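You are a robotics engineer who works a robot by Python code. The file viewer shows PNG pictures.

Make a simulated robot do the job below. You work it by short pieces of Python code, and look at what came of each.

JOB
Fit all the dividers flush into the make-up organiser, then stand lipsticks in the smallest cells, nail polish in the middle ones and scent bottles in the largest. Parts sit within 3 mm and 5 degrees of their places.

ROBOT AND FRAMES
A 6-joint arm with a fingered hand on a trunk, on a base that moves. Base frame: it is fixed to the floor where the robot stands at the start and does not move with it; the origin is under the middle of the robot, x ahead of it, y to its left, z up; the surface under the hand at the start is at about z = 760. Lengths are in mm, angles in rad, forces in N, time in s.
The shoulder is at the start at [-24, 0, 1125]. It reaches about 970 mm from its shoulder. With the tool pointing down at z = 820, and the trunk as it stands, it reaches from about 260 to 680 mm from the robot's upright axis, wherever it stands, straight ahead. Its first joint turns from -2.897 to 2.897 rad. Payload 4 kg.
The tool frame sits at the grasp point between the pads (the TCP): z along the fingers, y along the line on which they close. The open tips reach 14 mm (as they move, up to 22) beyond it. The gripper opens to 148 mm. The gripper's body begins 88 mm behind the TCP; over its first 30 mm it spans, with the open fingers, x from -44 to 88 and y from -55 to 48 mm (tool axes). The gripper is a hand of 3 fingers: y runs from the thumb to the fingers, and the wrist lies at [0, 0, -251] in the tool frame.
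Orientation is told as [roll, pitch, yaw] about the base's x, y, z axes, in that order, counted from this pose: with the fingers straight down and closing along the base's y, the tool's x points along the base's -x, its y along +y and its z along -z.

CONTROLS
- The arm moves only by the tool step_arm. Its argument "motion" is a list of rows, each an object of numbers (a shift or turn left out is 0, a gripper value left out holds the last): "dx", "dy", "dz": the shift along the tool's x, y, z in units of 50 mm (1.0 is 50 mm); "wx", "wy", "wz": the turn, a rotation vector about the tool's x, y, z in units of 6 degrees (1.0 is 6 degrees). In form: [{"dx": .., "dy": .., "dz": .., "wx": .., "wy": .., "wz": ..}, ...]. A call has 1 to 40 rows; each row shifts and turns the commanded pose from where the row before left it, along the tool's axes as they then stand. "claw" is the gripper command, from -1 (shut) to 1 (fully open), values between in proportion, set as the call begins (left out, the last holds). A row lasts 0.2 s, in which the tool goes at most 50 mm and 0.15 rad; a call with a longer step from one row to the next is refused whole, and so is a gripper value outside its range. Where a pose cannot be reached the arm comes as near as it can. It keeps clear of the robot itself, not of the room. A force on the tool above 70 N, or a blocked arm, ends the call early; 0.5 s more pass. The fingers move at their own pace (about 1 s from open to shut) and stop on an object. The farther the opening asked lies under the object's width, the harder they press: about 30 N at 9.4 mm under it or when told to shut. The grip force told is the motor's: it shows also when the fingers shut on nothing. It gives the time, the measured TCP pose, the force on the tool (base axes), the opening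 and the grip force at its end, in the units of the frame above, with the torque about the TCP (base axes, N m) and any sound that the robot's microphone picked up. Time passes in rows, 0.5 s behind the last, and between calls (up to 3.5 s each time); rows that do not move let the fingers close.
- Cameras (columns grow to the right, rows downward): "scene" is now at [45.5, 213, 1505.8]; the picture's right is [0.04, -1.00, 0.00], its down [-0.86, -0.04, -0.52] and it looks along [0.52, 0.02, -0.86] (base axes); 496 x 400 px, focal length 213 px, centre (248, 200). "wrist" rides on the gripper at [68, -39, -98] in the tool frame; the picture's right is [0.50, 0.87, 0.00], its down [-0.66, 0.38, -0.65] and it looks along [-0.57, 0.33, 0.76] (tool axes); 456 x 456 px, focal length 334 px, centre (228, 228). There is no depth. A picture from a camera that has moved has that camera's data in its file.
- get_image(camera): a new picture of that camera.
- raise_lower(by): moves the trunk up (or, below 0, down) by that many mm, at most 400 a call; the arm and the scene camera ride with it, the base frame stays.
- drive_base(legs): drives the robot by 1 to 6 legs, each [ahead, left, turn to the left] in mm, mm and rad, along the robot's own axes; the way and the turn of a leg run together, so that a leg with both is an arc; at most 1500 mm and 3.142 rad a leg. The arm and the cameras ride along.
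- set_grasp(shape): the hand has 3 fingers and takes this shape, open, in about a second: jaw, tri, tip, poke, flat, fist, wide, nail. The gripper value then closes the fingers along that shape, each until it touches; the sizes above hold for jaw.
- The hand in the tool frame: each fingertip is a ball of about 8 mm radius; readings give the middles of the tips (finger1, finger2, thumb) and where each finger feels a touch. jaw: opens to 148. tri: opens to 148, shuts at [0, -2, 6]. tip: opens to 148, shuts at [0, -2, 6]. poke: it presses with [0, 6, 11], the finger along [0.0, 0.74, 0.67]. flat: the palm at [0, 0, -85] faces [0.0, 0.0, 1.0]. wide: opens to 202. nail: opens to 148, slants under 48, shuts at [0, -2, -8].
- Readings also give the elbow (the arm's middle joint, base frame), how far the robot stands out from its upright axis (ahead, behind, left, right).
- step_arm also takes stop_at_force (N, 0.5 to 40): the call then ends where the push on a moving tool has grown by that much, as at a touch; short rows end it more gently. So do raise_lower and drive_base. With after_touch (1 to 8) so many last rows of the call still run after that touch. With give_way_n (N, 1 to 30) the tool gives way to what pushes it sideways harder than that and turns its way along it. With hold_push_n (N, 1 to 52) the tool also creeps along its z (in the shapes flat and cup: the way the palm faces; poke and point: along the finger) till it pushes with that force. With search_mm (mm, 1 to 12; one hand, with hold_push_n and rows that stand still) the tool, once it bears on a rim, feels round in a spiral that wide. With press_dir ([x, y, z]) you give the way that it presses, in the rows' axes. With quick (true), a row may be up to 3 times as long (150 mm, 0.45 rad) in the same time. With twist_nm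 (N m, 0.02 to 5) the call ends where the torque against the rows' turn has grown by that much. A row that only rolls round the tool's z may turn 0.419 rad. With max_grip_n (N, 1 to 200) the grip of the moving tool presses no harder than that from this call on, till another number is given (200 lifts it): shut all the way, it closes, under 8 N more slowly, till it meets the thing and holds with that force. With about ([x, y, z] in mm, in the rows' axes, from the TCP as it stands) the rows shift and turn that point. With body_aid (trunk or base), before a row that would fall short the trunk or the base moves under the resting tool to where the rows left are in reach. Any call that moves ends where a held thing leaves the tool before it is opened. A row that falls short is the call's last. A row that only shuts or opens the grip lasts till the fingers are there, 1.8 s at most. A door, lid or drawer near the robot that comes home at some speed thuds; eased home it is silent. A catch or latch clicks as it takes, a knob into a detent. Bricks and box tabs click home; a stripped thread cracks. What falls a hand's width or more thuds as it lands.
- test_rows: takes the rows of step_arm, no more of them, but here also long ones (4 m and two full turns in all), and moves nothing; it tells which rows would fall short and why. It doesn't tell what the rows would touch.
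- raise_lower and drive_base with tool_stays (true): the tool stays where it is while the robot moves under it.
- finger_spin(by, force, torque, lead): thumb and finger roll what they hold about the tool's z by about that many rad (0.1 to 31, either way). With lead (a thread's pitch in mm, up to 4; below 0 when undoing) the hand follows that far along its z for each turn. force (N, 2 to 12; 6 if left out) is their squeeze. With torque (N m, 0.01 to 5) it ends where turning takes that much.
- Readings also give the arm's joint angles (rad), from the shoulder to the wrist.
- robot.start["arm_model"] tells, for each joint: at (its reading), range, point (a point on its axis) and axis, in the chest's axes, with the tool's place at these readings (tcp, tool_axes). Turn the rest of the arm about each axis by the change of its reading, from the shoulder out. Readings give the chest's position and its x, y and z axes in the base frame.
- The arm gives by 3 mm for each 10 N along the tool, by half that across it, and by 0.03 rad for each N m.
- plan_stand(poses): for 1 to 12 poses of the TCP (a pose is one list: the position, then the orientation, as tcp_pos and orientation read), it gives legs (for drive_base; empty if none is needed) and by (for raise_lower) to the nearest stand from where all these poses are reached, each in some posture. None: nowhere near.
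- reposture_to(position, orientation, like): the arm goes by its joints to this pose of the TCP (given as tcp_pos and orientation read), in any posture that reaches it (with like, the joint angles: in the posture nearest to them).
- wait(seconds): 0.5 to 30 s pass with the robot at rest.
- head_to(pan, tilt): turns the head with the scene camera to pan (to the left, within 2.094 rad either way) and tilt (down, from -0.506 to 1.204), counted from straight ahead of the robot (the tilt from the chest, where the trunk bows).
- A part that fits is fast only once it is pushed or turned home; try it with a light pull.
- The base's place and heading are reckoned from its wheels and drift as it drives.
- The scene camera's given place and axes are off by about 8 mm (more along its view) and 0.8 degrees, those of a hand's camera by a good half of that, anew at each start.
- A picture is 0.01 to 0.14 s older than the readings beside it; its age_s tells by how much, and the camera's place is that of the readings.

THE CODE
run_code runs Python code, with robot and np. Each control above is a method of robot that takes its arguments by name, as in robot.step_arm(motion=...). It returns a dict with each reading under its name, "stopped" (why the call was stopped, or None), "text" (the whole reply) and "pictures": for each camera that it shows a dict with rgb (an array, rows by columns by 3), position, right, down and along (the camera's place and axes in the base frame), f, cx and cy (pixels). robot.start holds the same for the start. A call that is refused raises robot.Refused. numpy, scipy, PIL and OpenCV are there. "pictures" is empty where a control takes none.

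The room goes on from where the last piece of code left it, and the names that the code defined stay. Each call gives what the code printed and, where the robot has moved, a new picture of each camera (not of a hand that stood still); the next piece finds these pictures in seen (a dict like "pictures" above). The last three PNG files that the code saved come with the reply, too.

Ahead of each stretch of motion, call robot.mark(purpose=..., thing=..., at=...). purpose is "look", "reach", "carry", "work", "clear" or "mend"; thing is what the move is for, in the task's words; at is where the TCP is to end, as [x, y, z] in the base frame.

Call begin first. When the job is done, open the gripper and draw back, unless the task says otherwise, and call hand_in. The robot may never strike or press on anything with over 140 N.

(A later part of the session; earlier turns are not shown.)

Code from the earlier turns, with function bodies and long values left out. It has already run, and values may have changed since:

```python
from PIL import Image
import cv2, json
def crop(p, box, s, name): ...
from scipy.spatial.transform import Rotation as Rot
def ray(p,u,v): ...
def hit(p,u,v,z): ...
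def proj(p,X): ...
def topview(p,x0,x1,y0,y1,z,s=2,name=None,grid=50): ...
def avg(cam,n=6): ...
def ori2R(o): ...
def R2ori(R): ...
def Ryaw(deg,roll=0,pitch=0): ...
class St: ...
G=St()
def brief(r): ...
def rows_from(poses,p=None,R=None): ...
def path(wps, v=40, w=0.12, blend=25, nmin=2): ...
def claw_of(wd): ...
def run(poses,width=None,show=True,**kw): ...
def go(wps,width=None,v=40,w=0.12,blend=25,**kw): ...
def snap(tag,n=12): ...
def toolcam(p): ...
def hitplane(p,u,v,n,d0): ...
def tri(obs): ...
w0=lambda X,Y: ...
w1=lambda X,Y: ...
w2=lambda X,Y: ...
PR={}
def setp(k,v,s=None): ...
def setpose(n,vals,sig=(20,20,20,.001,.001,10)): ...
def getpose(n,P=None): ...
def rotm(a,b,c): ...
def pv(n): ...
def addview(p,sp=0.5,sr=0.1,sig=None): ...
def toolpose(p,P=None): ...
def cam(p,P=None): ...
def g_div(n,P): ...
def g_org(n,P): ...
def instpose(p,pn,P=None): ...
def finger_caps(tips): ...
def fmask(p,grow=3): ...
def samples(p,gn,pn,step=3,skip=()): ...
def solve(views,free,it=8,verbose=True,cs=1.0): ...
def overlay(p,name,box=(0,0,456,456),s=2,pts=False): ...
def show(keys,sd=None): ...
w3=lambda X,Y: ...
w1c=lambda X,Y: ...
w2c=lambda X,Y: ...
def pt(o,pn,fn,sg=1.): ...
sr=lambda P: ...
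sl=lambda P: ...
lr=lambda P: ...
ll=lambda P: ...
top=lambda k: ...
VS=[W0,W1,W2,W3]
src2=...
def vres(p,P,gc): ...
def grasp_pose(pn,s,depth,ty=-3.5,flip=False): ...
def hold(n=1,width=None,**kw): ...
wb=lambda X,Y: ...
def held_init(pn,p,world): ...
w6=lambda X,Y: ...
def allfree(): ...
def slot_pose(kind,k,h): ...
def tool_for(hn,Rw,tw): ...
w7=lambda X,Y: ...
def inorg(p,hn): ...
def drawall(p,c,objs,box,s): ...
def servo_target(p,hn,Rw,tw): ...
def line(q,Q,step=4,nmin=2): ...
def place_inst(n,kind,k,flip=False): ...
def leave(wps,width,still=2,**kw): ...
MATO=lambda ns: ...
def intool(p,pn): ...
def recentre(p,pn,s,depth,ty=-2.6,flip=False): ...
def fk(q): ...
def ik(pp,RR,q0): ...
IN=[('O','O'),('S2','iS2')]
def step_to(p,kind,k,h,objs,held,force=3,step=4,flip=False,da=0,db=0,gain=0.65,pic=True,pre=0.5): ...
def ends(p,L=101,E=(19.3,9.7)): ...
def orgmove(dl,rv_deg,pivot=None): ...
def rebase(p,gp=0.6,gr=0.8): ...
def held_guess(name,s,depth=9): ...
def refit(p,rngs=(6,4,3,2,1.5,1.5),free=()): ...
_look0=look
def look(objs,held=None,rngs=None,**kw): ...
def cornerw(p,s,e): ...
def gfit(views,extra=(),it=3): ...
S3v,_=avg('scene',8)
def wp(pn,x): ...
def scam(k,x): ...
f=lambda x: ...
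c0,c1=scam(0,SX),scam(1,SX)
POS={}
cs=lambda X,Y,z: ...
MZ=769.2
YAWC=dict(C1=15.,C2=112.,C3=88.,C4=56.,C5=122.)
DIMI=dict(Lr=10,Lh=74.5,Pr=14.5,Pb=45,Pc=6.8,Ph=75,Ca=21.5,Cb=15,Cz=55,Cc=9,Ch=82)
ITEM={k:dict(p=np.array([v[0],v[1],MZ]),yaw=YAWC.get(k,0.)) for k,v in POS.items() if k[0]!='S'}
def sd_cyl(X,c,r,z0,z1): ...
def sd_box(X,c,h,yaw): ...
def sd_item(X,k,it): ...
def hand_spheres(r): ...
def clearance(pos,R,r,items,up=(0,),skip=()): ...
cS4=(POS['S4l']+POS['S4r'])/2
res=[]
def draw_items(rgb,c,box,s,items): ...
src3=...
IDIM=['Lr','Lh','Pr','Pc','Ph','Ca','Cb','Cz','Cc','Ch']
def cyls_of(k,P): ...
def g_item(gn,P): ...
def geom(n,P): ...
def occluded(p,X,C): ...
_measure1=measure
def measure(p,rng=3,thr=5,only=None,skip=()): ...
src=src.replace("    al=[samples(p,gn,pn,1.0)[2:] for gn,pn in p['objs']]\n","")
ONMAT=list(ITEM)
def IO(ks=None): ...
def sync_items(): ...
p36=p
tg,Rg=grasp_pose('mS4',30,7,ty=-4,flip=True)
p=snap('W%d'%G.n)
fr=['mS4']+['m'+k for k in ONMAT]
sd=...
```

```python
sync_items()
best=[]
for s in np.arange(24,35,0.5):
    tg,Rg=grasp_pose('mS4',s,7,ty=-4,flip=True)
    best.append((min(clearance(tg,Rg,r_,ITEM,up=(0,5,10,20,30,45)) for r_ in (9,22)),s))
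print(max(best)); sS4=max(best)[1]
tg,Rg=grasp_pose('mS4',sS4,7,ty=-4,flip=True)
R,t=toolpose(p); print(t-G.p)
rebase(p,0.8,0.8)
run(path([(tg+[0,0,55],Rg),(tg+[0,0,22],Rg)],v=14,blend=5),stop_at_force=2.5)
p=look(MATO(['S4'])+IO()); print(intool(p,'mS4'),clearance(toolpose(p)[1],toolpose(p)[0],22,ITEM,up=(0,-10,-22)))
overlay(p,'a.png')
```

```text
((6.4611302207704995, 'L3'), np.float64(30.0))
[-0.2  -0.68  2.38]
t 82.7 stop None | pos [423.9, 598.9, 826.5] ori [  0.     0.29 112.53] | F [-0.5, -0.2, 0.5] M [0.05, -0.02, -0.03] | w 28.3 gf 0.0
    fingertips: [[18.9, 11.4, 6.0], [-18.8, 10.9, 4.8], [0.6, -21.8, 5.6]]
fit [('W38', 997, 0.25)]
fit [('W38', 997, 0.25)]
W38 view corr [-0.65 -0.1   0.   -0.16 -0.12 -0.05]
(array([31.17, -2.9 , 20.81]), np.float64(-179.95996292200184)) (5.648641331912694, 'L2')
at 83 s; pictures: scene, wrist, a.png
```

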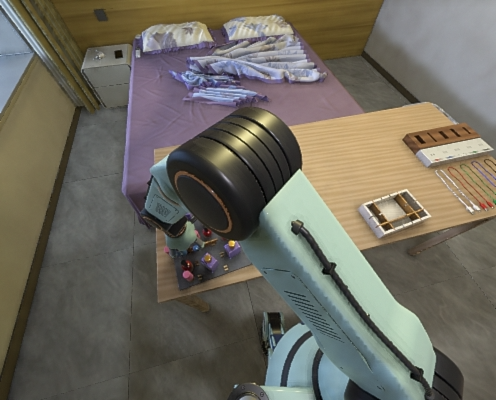

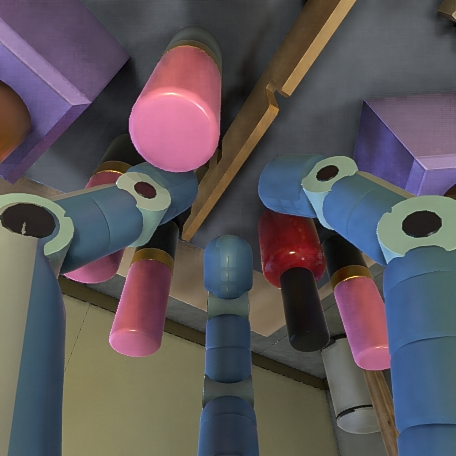

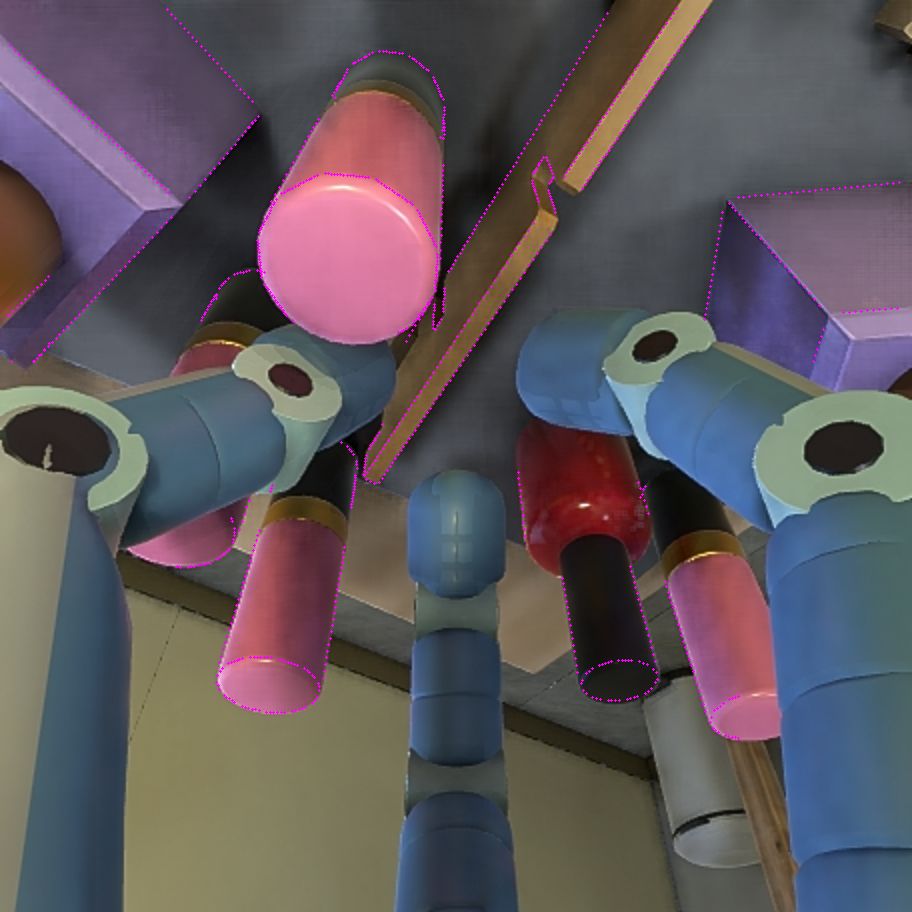

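```python
q,Q=recentre(p,'mS4',30.3,6.5,ty=-3.2,flip=True)
r=run(line(q,G.R,6),stop_at_force=2.5)
p=look(MATO(['S4'])+IO()); it=intool(p,'mS4'); print(it)
assert not r['stopped']
hold(2,0,max_grip_n=20)
G.n+=1; G.h='h%d'%G.n; setpose(G.h,[-it[0][0],-2,-it[0][2]+1,2,0,0],(3,3,3,5,5,5))
robot.mark(purpose='carry',thing='short divider (one slot up, one down)',at=[573,-150,820])
p0=G.p.copy()
go([(p0+[0,0,105],G.R)],v=25)
p=look(MATO([])+IO(),'S4'); overlay(p,'a.png')
```

```text
t 83.9 stop None | pos [424.5, 597.1, 804.3] ori [  0.     0.17 112.41] | F [0.2, -0.5, -0.6] M [0.0, 0.01, 0.02] | w 28.3 gf 0.1
    fingertips: [[18.9, 11.4, 6.0], [-18.8, 10.9, 4.8], [0.6, -21.8, 5.6]]
fit [('W39', 1036, 0.27)]
fit [('W39', 1017, 0.24)]
W39 view corr [-0.8  -0.07 -0.1  -0.11  0.03 -0.07]
(array([29.22, -2.65, -0.12]), np.float64(-179.99956998905262))
t 85.6 stop None | pos [424.4, 597.1, 804.4] ori [  0.     0.17 112.41] | F [0.7, -0.3, -0.3] M [0.02, -0.02, 0.05] | w 5.9 gf 20.3
    mean force: [-0.02, 0.07, 0.39]
    fingertips: [[5.7, 5.5, 4.4], [-5.6, 4.3, 3.2], [0.4, -9.9, 5.6]]
    touch: [[2.4, 2.2, 3.2], [-2.1, 1.8, 3.9], [0.1, -4.6, 5.0]]
t 87.5 stop None | pos [424.4, 596.3, 909.9] ori [  0.     0.17 112.41] | F [-0.3, 0.0, -0.1] M [0.02, -0.03, -0.02] | w 6.0 gf 19.9
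    fingertips: [[5.7, 5.5, 4.4], [-5.6, 4.3, 3.2], [0.4, -9.9, 5.6]]
    touch: [-, -, [-0.3, -5.7, 5.2]]
fit [('W41', 1029, 0.2)]
fit [('W41', 1029, 0.2)]
W41 view corr [-0.47  0.61  0.61  0.15  0.03  0.01]
 held [-30.16  -3.88   2.29   2.04  -0.91   0.88]  in org [123.41 737.54 107.47] [ 2.02 -0.83 90.79]
at 88 s; pictures: scene, wrist, a.png
```

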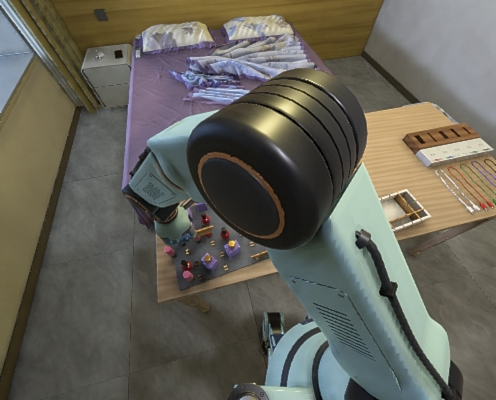

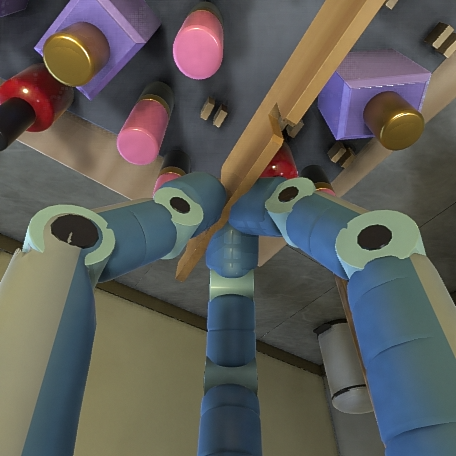

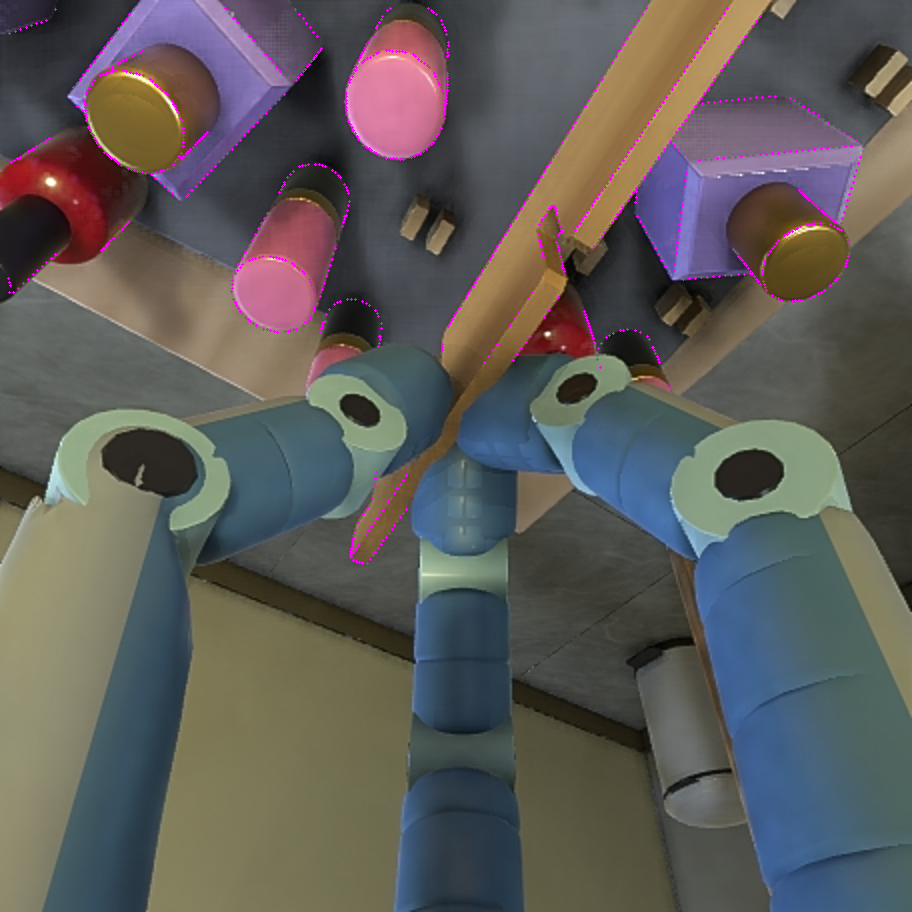

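```python
rebase(p)
Rw,tw=slot_pose('S','b2',48); Rw=Rw@rotm(0,-2.2,0)
tg,Rg=tool_for(G.h,Rw,tw); print(tg,np.rad2deg(R2ori(Rg)))
wps=[([465,430,920],Ryaw(50)),([515,240,920],Ryaw(-20)),([550,40,910],Ryaw(-90)),(tg+[0,10,28],Ryaw(-152)),(tg,Rg)]
ps_=path(wps,v=45,w=0.145,blend=25); print(len(ps_), max(np.linalg.norm(Rot.from_matrix(a[1].T@b[1]).as_rotvec()) for a,b in zip(ps_[:-1],ps_[1:])))
def runlong(ps_,width=None,**kw):
    while len(ps_)>40:
        n=min(40,len(ps_)//2+1); r=run(ps_[:n],width,show=False,**kw); ps_=ps_[n:]
        if r['stopped']: brief(r); return r
    return run(ps_,width,**kw)
print(robot.test_rows(motion=rows_from(ps_[1::2]))['text'])
```

```text
[ 574.06 -153.65  851.  ] [  -2.02   -1.32 -158.33]
42 0.14174470829066663
every row is in reach
fingertips at the last pose, as now bent (base frame): [[584.0, -156.0, 848.0], [574.0, -160.0, 848.0], [573.0, -144.0, 847.0]]
at 88 s; pictures: scene, wrist
```

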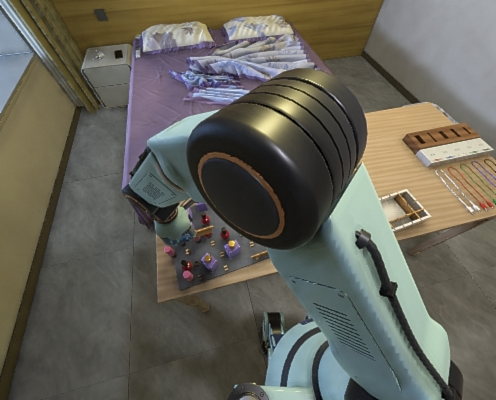

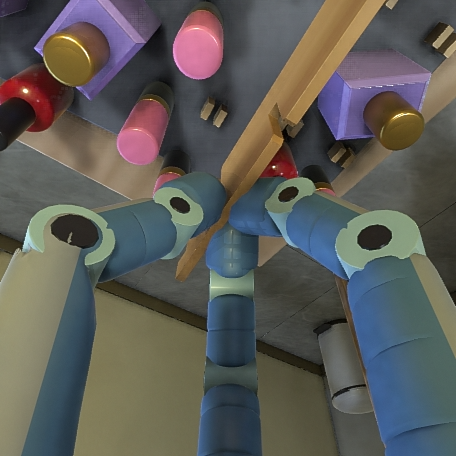

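```python
def path(wps,v=40,w=0.12,blend=25,nmin=2):
    P=[G.p]+[np.array(a,float) for a,b in wps]; Rs=[G.R]+[b for a,b in wps]
    for i in range(1,len(Rs)):
        if Rs[i] is None: Rs[i]=Rs[i-1]
    pts=[P[0]]; rv=[Rs[0]]
    for i in range(1,len(P)):
        dr=Rot.from_matrix(Rs[i-1].T@Rs[i]).as_rotvec()
        L=max(np.linalg.norm(P[i]-P[i-1]),np.linalg.norm(dr)*v/w)
        n=max(int(np.ceil(L/0.25)),1); f=np.arange(1,n+1)/n
        pts+=list(P[i-1]+(P[i]-P[i-1])*f[:,None]); rv+=list(Rs[i-1]@Rot.from_rotvec(dr*f[:,None]).as_matrix())
    pts=np.array(pts); N=len(pts); qs=Rot.from_matrix(np.array(rv))
    n=max(int(np.ceil(N*0.25/v))+3,nmin)
    t=np.linspace(0,1,800); a=min(0.5,2.2/n); b=min(0.5,3.4/n); sp=np.minimum(1,np.minimum(t/a,(1-t)/b)); s=np.cumsum(sp); s/=s[-1]
    out=[]
    for k in range(1,n+1):
        i=int(round(np.interp(k/n,t,s)*(N-1))); h=int(min(blend*4,i,N-1-i)) if len(wps)>1 else 0
        out.append((pts[i-h:i+h+1].mean(0), qs[i-h:i+h+1].mean().as_matrix()))
    out[-1]=(P[-1],Rs[-1])
    return out
ps_=path(wps,v=45,w=0.145,blend=15); print(len(ps_))
runlong(ps_)
p=look(IN,'S4'); print(toolpose(p)[1]-G.p, ends(p,57.9,(35.7,35.7))); overlay(p,'a.png')
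```

```text
36
t 95.2 stop None | pos [576.2, -153.1, 851.7] ori [  -1.78   -1.32 -158.08] | F [0.5, 0.4, -0.3] M [0.0, -0.02, -0.01] | w 6.0 gf 20.1
    fingertips: [[5.7, 5.5, 4.4], [-5.6, 4.3, 3.2], [-0.1, -9.0, 4.6]]
    touch: [-, -, [0.3, -4.3, 5.2]]
fit [('W42', 1228, 0.18)]
fit [('W42', 1229, 0.19)]
W42 view corr [ 0.36 -0.99 -0.71  0.24  0.1  -0.01]
 held [-30.15  -3.72   1.3    2.07  -1.69   1.13]  in org [ 1.65 19.02 47.01] [   0.     -2.96 -179.49]
[ 1.92 -0.18 -0.01] [array([-58.01,  18.49,  14.35]), array([57.63, 19.52,  8.37])]
at 95 s; pictures: scene, wrist, a.png
```

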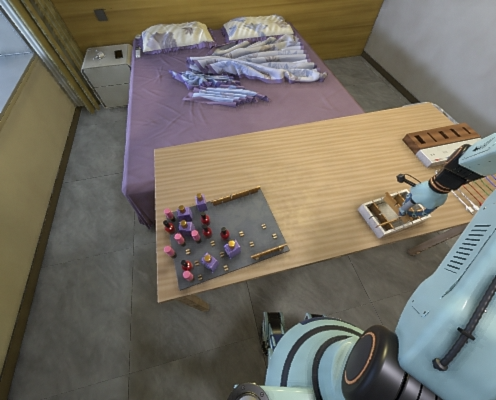

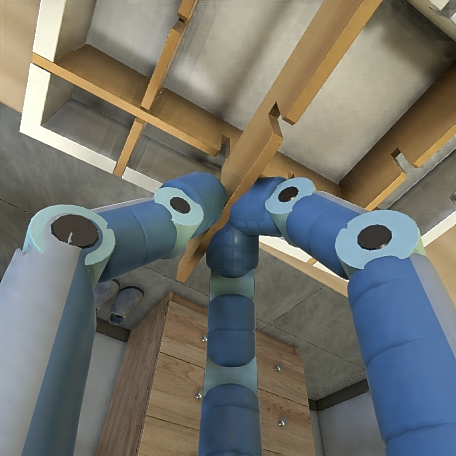

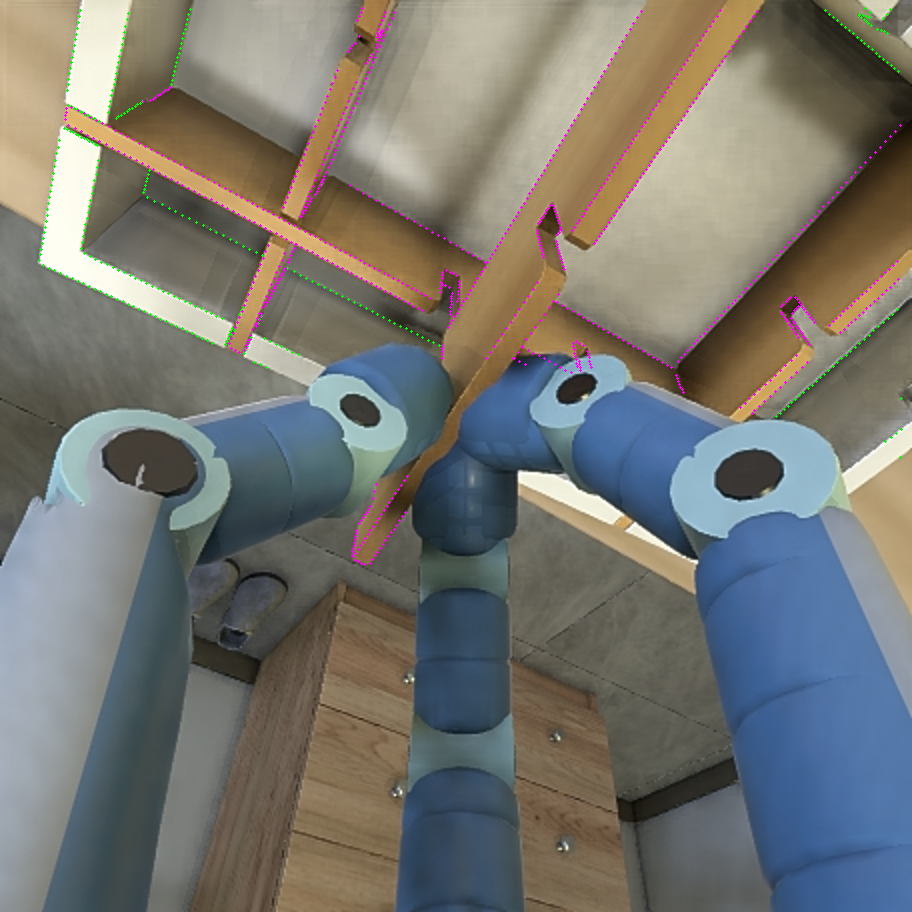

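```python
def look(objs,held=None,rngs=None,**kw):
    return _look0(objs,held,rngs=((6,4,3,2,1.6,1.5) if held else (4,2.5,1.6,1.5)),**kw)
def stepb(p,kind,k,h,held,pitch=0,dl_=0,dt=0,force=3,step=4,flip=False,gain=0.8,pre=None,ref=35.7,objs=None,dyaw=0):
    # h: height of the top edge's middle; dl_: shift along the slot (a for short, b for long) at depth ref; dt: across
    Rw,tw=slot_pose(kind,k,h); Ro,to=getpose('O')
    if flip: Rw=Rw@rotm(0,0,180)
    Rp=Rw@rotm(0,pitch,dyaw); sh=(Rw-Rp)@np.array([0,0,-ref]); sh[2]=0
    tw=tw+sh+Ro@(np.array([dl_,dt,0]) if kind=='S' else np.array([dt,dl_,0]))
    q,Q=servo_target(p,G.h,Rp,tw); dl=q-G.p; dl[:2]*=gain; q=G.p+dl
    Q=Rot.from_rotvec(gain*Rot.from_matrix(Q@G.R.T).as_rotvec()).as_matrix()@G.R
    print('cmd delta (org axes)',Ro.T@dl,'rot',Ro.T@np.rad2deg(Rot.from_matrix(Q@G.R.T).as_rotvec()))
    if pre is not None:
        a=np.array([q[0],q[1],G.p[2]-pre]); n=max(int(np.ceil(abs(a[2]-q[2])/step)),1)
        poses=[(a,Q)]+[(a+(q-a)*k_/n,Q) for k_ in range(1,n+1)]
    else: poses=line(q,Q,step)
    r=run(poses,stop_at_force=force); print('   F org',Ro.T@np.array(r['contact_force']),'M org',Ro.T@np.array(r['moment']))
    p2=look(objs or IN,held); overlay(p2,'a.png')
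    if kind=='S': print('corners',ends(p2,57.85,(35.7,35.7)),'ears',ends(p2,62,(9.7,9.7)))
    else: print('corners',ends(p2,97.4,(35.7,35.7)),'ears',ends(p2,101,(9.7,19.5) if held=='B' else (19.5,9.7)))
    return p2
p=stepb(p,'S','b2',36.5,'S4',pitch=-2.5,dl_=-0.4,pre=4,step=3)
```

```text
cmd delta (org axes) [ -0.41   0.94 -10.75] rot [ 0.   -0.37 -0.4 ]
t 96.3 stop None | pos [577.1, -153.0, 841.4] ori [  -1.66   -0.8  -158.54] | F [0.5, 1.2, -0.6] M [-0.03, -0.03, 0.01] | w 6.0 gf 19.6
    fingertips: [[5.7, 5.5, 4.4], [-5.6, 4.3, 3.2], [-0.1, -9.0, 4.6]]
    touch: [-, -, [-0.3, -5.5, 4.8]]
   F org [ 0.92  0.92 -0.6 ] M org [-0.04 -0.02  0.01]
fit [('W43', 1220, 0.2)]
W43 view corr [-0.96 -0.33  0.11  0.23  0.12 -0.07]
 held [-30.11  -3.64   1.12   2.02  -1.79   1.11]  in org [ 2.13 19.35 37.17] [  0.02  -2.62 179.89]
corners [array([-57.29,  19.46,   4.15]), array([58.29, 19.24, -1.14])] ears [array([-60.25,  19.47,  30.31]), array([63.62, 19.23, 24.65])]
at 96 s; pictures: scene, wrist, a.png
```

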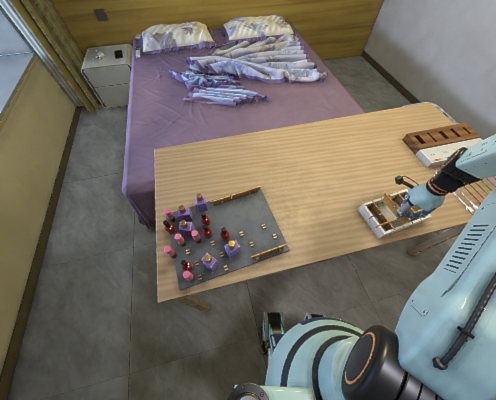

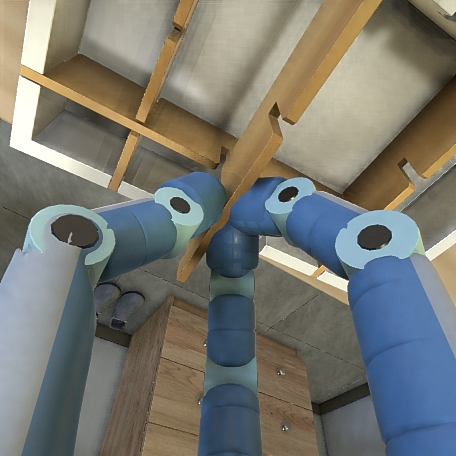

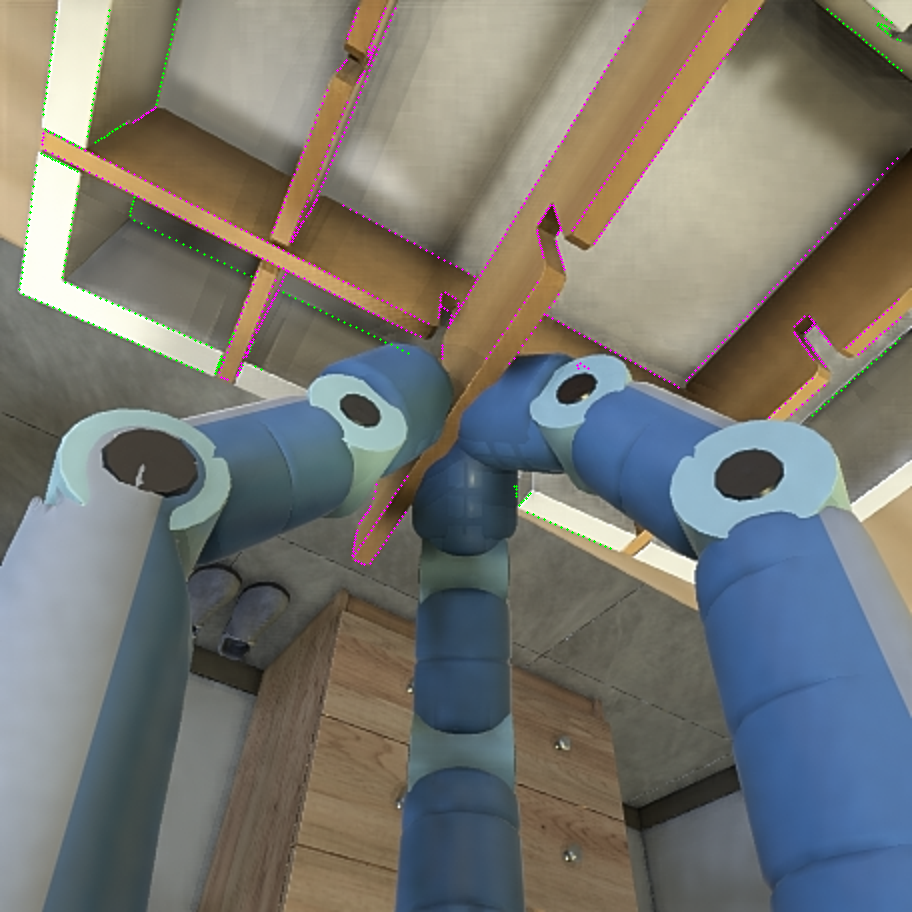

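```python
p=stepb(p,'S','b2',25.3,'S4',pitch=-2.4,dl_=-0.55,pre=1,step=3)
```

```text
cmd delta (org axes) [ -0.94   0.42 -11.98] rot [ 0.01 -0.17  0.09]
t 97.7 stop None | pos [575.2, -152.7, 828.9] ori [  -2.23   -0.69 -158.59] | F [0.9, 0.2, -0.4] M [-0.01, -0.01, 0.01] | w 6.0 gf 19.8
    fingertips: [[5.7, 5.5, 4.4], [-5.6, 4.3, 3.2], [-0.1, -9.0, 4.6]]
    touch: [-, -, [0.1, -5.3, 4.9]]
   F org [ 0.91 -0.16 -0.4 ] M org [-0.01 -0.01  0.01]
fit [('W44', 1155, 0.31)]
W44 view corr [ 0.63  0.64  0.93  0.08  0.57 -0.22]
 held [-30.2   -3.75   2.2    1.73  -0.29   1.13]  in org [ 1.34 20.03 26.01] [ -0.81  -1.38 179.71]
corners [array([-57.35,  20.83,  -8.28]), array([ 58.32,  20.25, -11.07])] ears [array([-60.87,  20.48,  17.81]), array([63.09, 19.86, 14.82])]
at 98 s; pictures: scene, wrist, a.png
```

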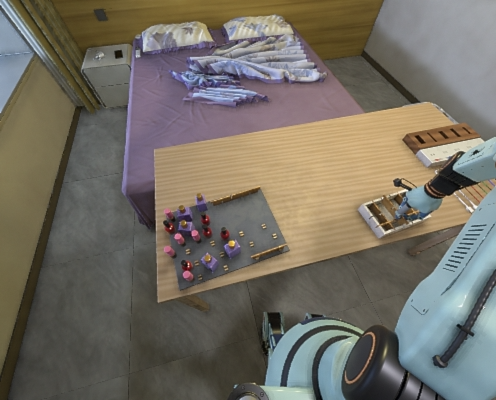

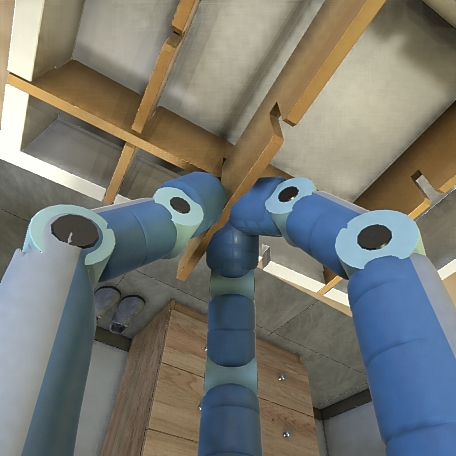

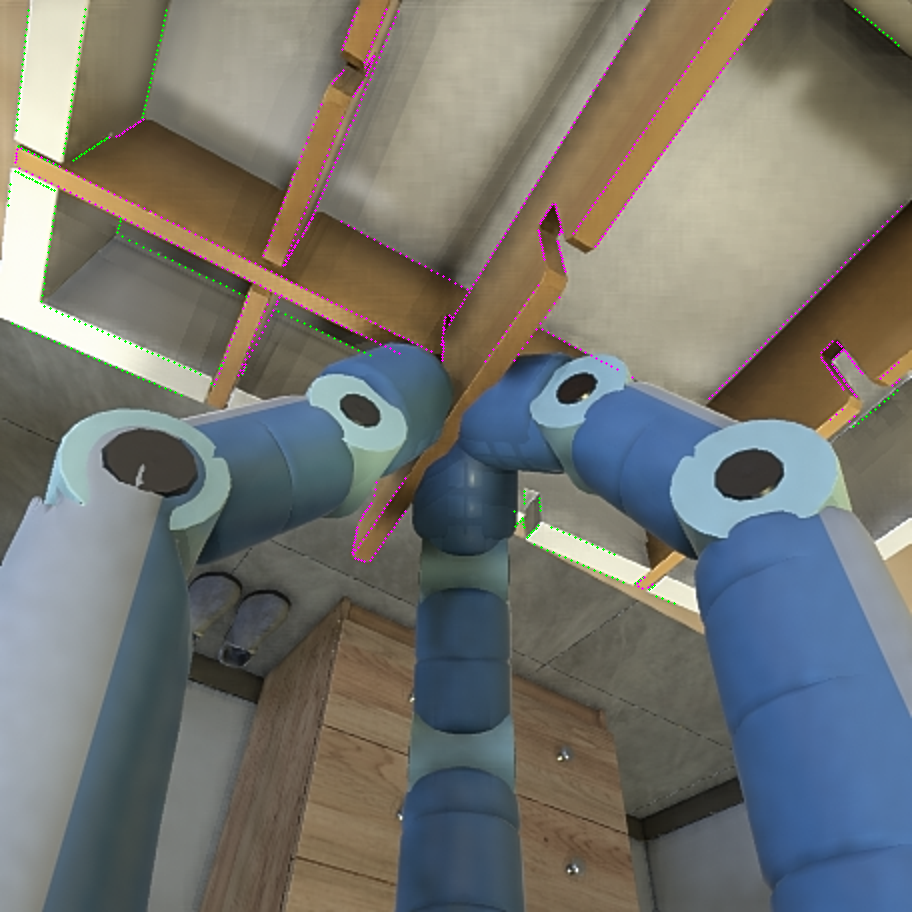

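```python
for k in ('x','y','z','rx','ry','rz'): PR['v'+p['tag']+'.'+k]=0
refit(p,(7,5,4,3,2,1.5,1.5)); print(pv('v'+p['tag']),ends(p,57.85,(35.7,35.7)))
refit(p,(2,1.5,1.5),free=['iA','iS2','iS3']); print(pv('v'+p['tag']),ends(p,57.85,(35.7,35.7)),pv('iA'),pv('iS2'),pv('iS3'))
overlay(p,'a.png',(0,0,260,220),5)
a=G.views['W43']['rgb'].astype(int); b=p['rgb'].astype(int)
Image.fromarray(np.stack([a[...,0],b[...,0],b[...,0]],-1).astype(np.uint8)).crop((160,0,400,300)).resize((960,1200),Image.BICUBIC).save('b.png')
```

```text
O 322 [0.47 0.68 0.99]
   iS2 194 [0.36 0.54 0.81]
   iA 211 [0.29 0.45 0.63]
   iS3 120 [0.97 1.05 1.11]
   h44 308 [0.11 0.18 0.31]
[-30.2   -3.76   2.23   1.74  -0.28   1.14] [0.12, 0.2, 0.5, 0.12, 0.34, 0.13] (array([ 1.35, 20.04, 26.04]), array([ -0.81,  -1.36, 179.72]))
[ 0.63  0.64  0.93  0.08  0.56 -0.22] [array([-57.33,  20.84,  -8.27]), array([ 58.34,  20.26, -11.02])]
   O 319 [0.13 0.22 0.39]
   iS2 204 [0.22 0.39 0.74]
   iA 243 [0.11 0.19 0.32]
   iS3 116 [0.07 0.17 0.26]
   h44 308 [0.11 0.18 0.3 ]
[-30.2   -3.76   2.23   1.74  -0.28   1.14] [0.12, 0.2, 0.5, 0.12, 0.34, 0.13] (array([ 0.62, 20.36, 26.37]), array([ -0.6 ,  -0.87, 179.97]))
[-0.08  0.53  1.01  0.07  0.03  0.04] [array([-57.76,  20.77,  -8.45]), array([ 57.93,  20.7 , -10.2 ])] [-30.63  -0.16   0.29  -0.48  -0.01  90.  ] [  0.22  60.09   0.05   0.06   0.08 179.87] [  0.19 -59.86  -0.16  -0.05   0.02 179.96]
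at 98 s; pictures: a.png, b.png
```

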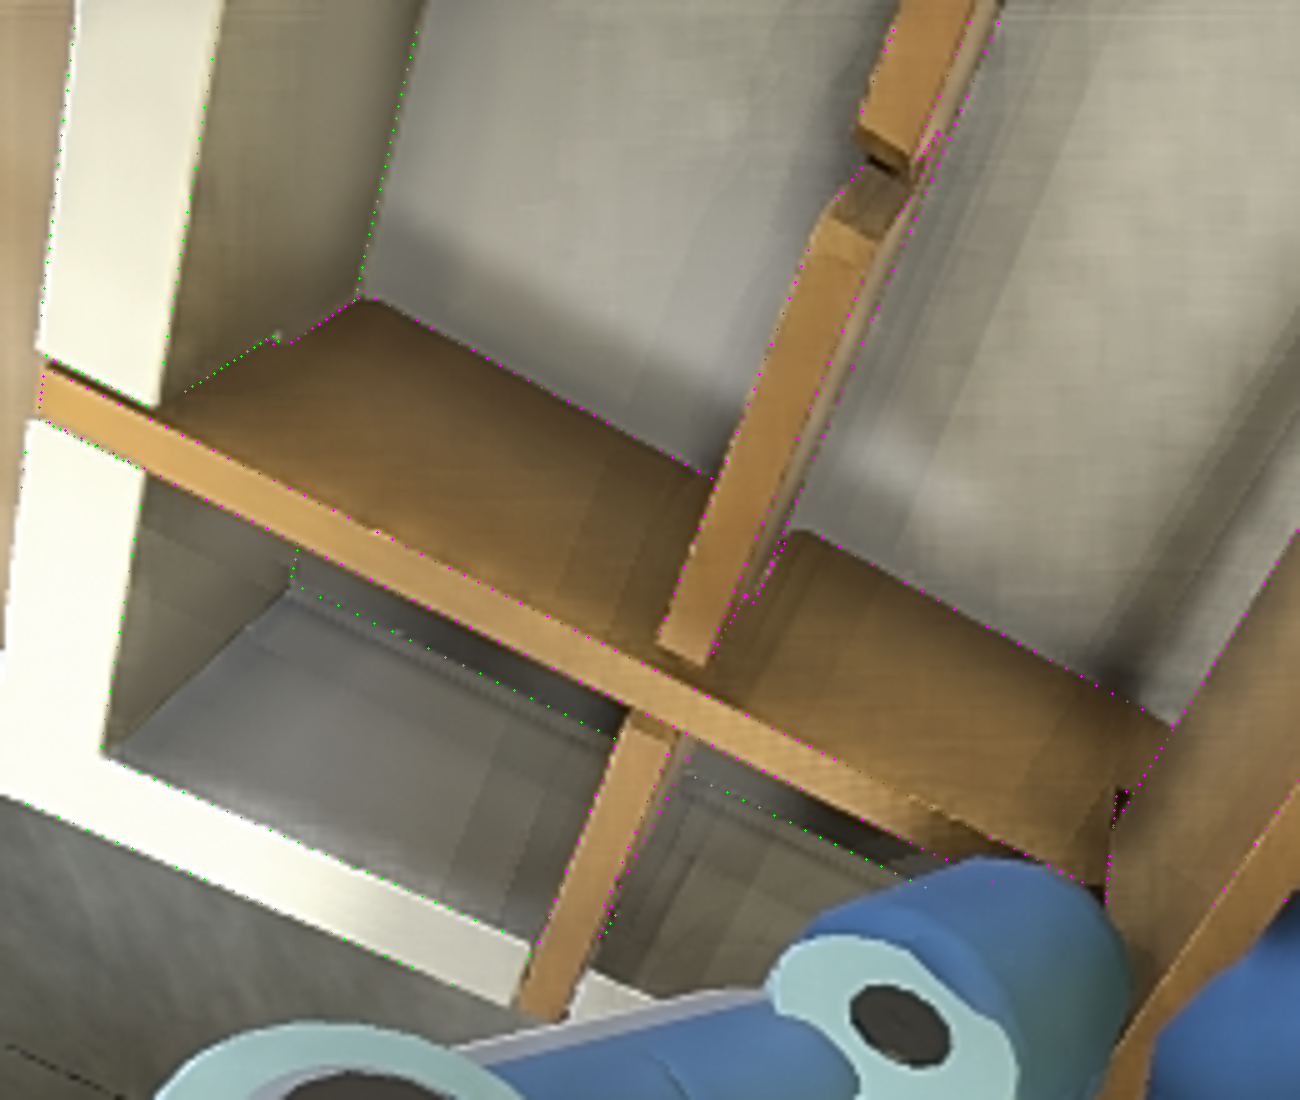

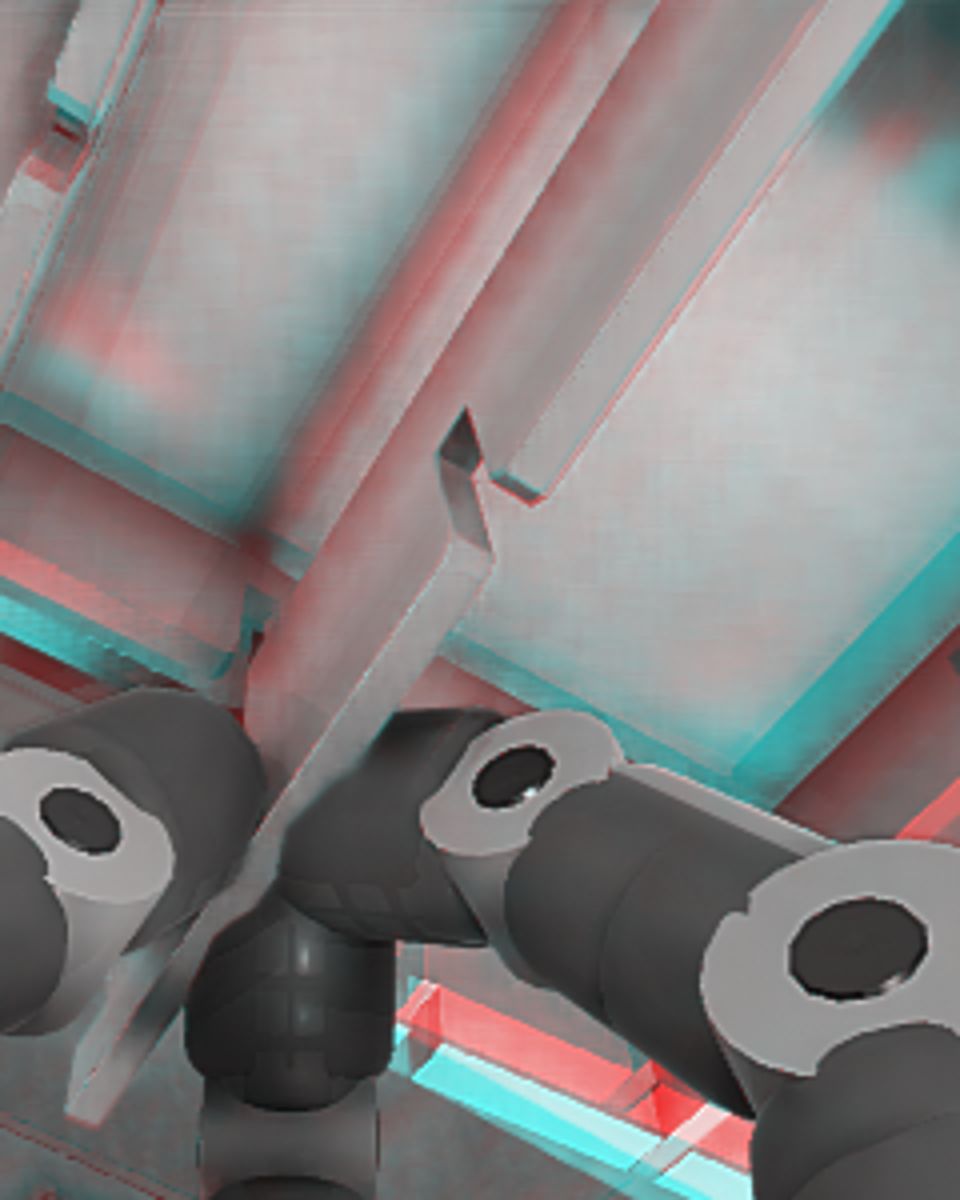

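```python
pvt=cornerw(p,57.9,35.7)
poses=[orgmove([-0.9,-0.3,0.2],[-0.3,0,0]),orgmove([-0.9,-0.35,0],[-0.4,0.7,0],pvt),orgmove([-0.9,-0.35,-0.5],[-0.4,1.5,0],pvt)]
r=run(poses,stop_at_force=3); print(getpose('O')[0].T@np.array(r['contact_force']))
p=look(IN,'S4'); print(ends(p,57.85,(35.7,35.7))); overlay(p,'a.png')
```

```text
t 98.7 stop None | pos [574.8, -153.3, 828.5] ori [  -1.55   -2.35 -158.71] | F [-0.4, 0.5, -1.1] M [-0.02, 0.02, 0.02] | w 6.0 gf 19.8
    fingertips: [[5.7, 5.5, 4.4], [-5.6, 4.3, 3.2], [-0.1, -9.0, 4.6]]
    touch: [-, -, [0.3, -5.3, 5.2]]
[-0.18  0.62 -1.1 ]
fit [('W45', 1180, 0.16)]
W45 view corr [-0.71 -0.28 -0.32  0.15 -0.16  0.03]
 held [-30.18  -3.91   1.97   1.76  -0.48   1.48]  in org [-0.3  20.23 23.54] [   0.13   -2.56 -179.76]
[array([-59.69,  19.9 ,  -9.53]), array([ 55.9 ,  20.39, -14.71])]
at 99 s; pictures: scene, wrist, a.png
```

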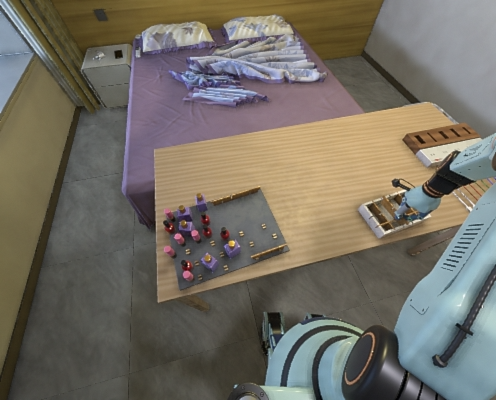

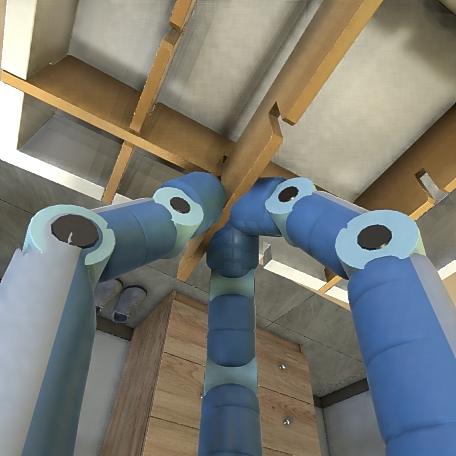

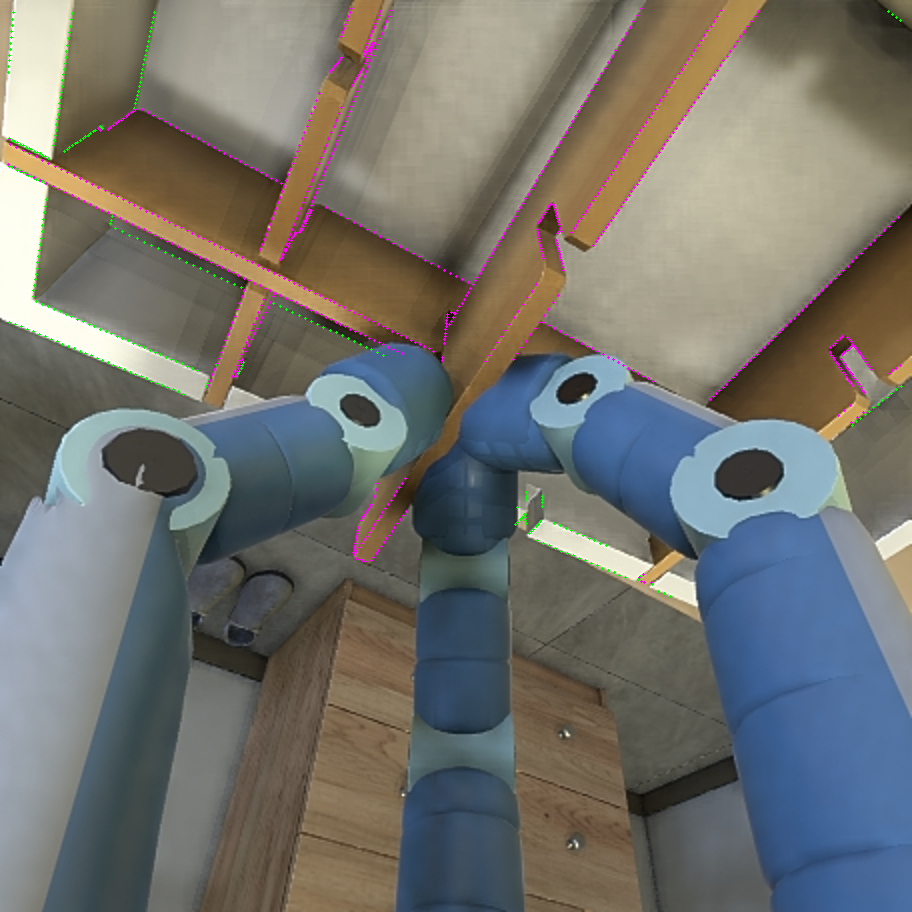

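```python
pvt=cornerw(p,-57.9,35.7)
poses=[orgmove([1.2,-0.1,0],[0,0,0]),orgmove([1.8,-0.15,0],[0,0,-0.1]),orgmove([1.8,-0.15,-1],[0,-0.4,-0.1],pvt),orgmove([1.7,-0.15,-3],[0,-0.7,-0.1],pvt),orgmove([1.6,-0.15,-5.5],[0,-0.8,-0.1],pvt),orgmove([1.6,-0.15,-7.5],[0,-0.8,-0.1],pvt)]
r=run(poses,stop_at_force=4); print(getpose('O')[0].T@np.array(r['contact_force']))
p=look(IN,'S4'); print(ends(p,57.85,(35.7,35.7)),ends(p,62,(9.7,9.7))); overlay(p,'a.png')
```

```text
t 100.2 stop None | pos [575.2, -153.0, 819.0] ori [  -1.78   -1.55 -158.65] | F [0.7, -0.1, -0.6] M [0.03, 0.03, 0.0] | w 6.0 gf 20.0
    fingertips: [[5.7, 5.5, 4.4], [-5.6, 4.3, 3.2], [-0.1, -9.0, 4.6]]
    touch: [-, -, [0.6, -4.9, 4.7]]
[ 0.61 -0.36 -0.6 ]
fit [('W46', 1118, 0.14)]
W46 view corr [-0.07  0.43  0.2   0.12  0.02  0.03]
 held [-30.25  -4.03   2.79   1.73   0.43   1.5 ]  in org [ 1.04 20.26 16.39] [  -0.22   -1.07 -179.76]
[array([-57.46,  20.16, -18.23]), array([ 58.22,  20.64, -20.38])] [array([-61.12,  20.05,   7.85]), array([62.85, 20.56,  5.54])]
at 100 s; pictures: scene, wrist, a.png
```

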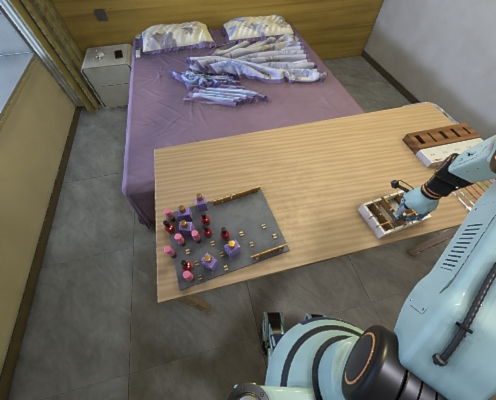

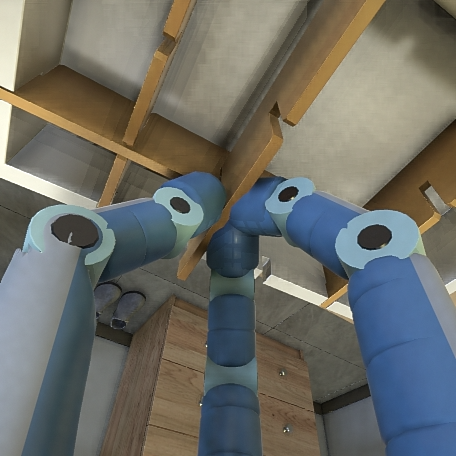

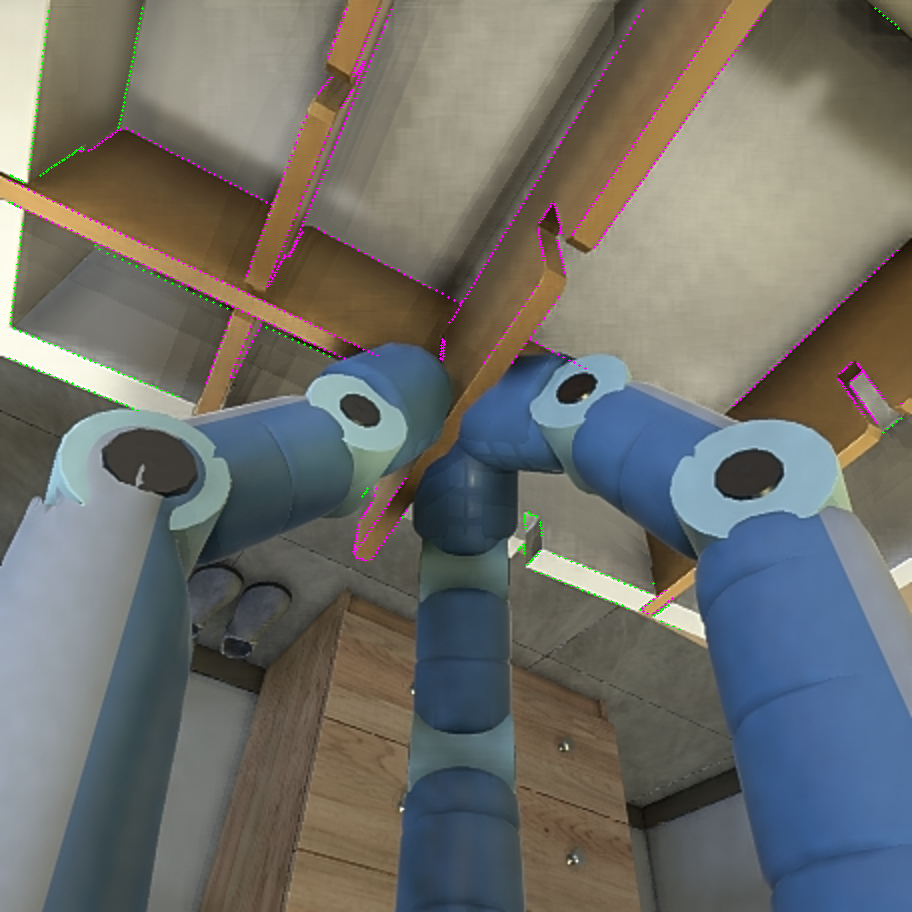

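```python
poses=[orgmove([-0.5,-0.15,-0.5],[0,0.3,-0.25]),orgmove([-0.4,-0.15,-1.8],[0,0.8,-0.25]),orgmove([-0.2,-0.15,-3.2],[0,1.1,-0.25]),orgmove([-0.2,-0.15,-4.6],[0,1.2,-0.25])]
r=run(poses,stop_at_force=3); print(getpose('O')[0].T@np.array(r['contact_force']))
p=look(IN,'S4'); print(ends(p,57.85,(35.7,35.7)),ends(p,62,(9.7,9.7))); overlay(p,'a.png')
```

```text
t 101.5 stop stopped in row 4: the force on the tool changed by as much as was asked; the commanded pose now lies on the row's line, as far along as the tool got | pos [575.1, -153.2, 818.0] ori [  -1.43   -2.23 -158.71] | F [0.4, 0.4, 0.8] M [0.0, -0.01, -0.04] | w 6.0 gf 20.7
    fingertips: [[5.7, 5.5, 4.4], [-5.6, 4.3, 3.2], [-0.1, -9.0, 4.6]]
    touch: [-, -, [-0.1, -4.9, 4.7]]
    stopped in row 4: the force on the tool changed by as much as was asked; the commanded pose now lies on the row's line, as far along as the tool got
[0.52 0.22 0.8 ]
fit [('W47', 1122, 0.22)]
W47 view corr [-0.57 -0.27 -0.14  0.15 -0.12  0.14]
 held [-30.17  -3.93   3.43   1.55   1.89   1.47]  in org [ 0.18 19.81 15.66] [  -0.03   -0.13 -179.72]
[array([-57.75,  19.54, -19.91]), array([ 57.95,  20.11, -20.17])] [array([-61.84,  19.51,   6.1 ]), array([62.16, 20.12,  5.82])]
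at 101 s; pictures: scene, wrist, a.png
```

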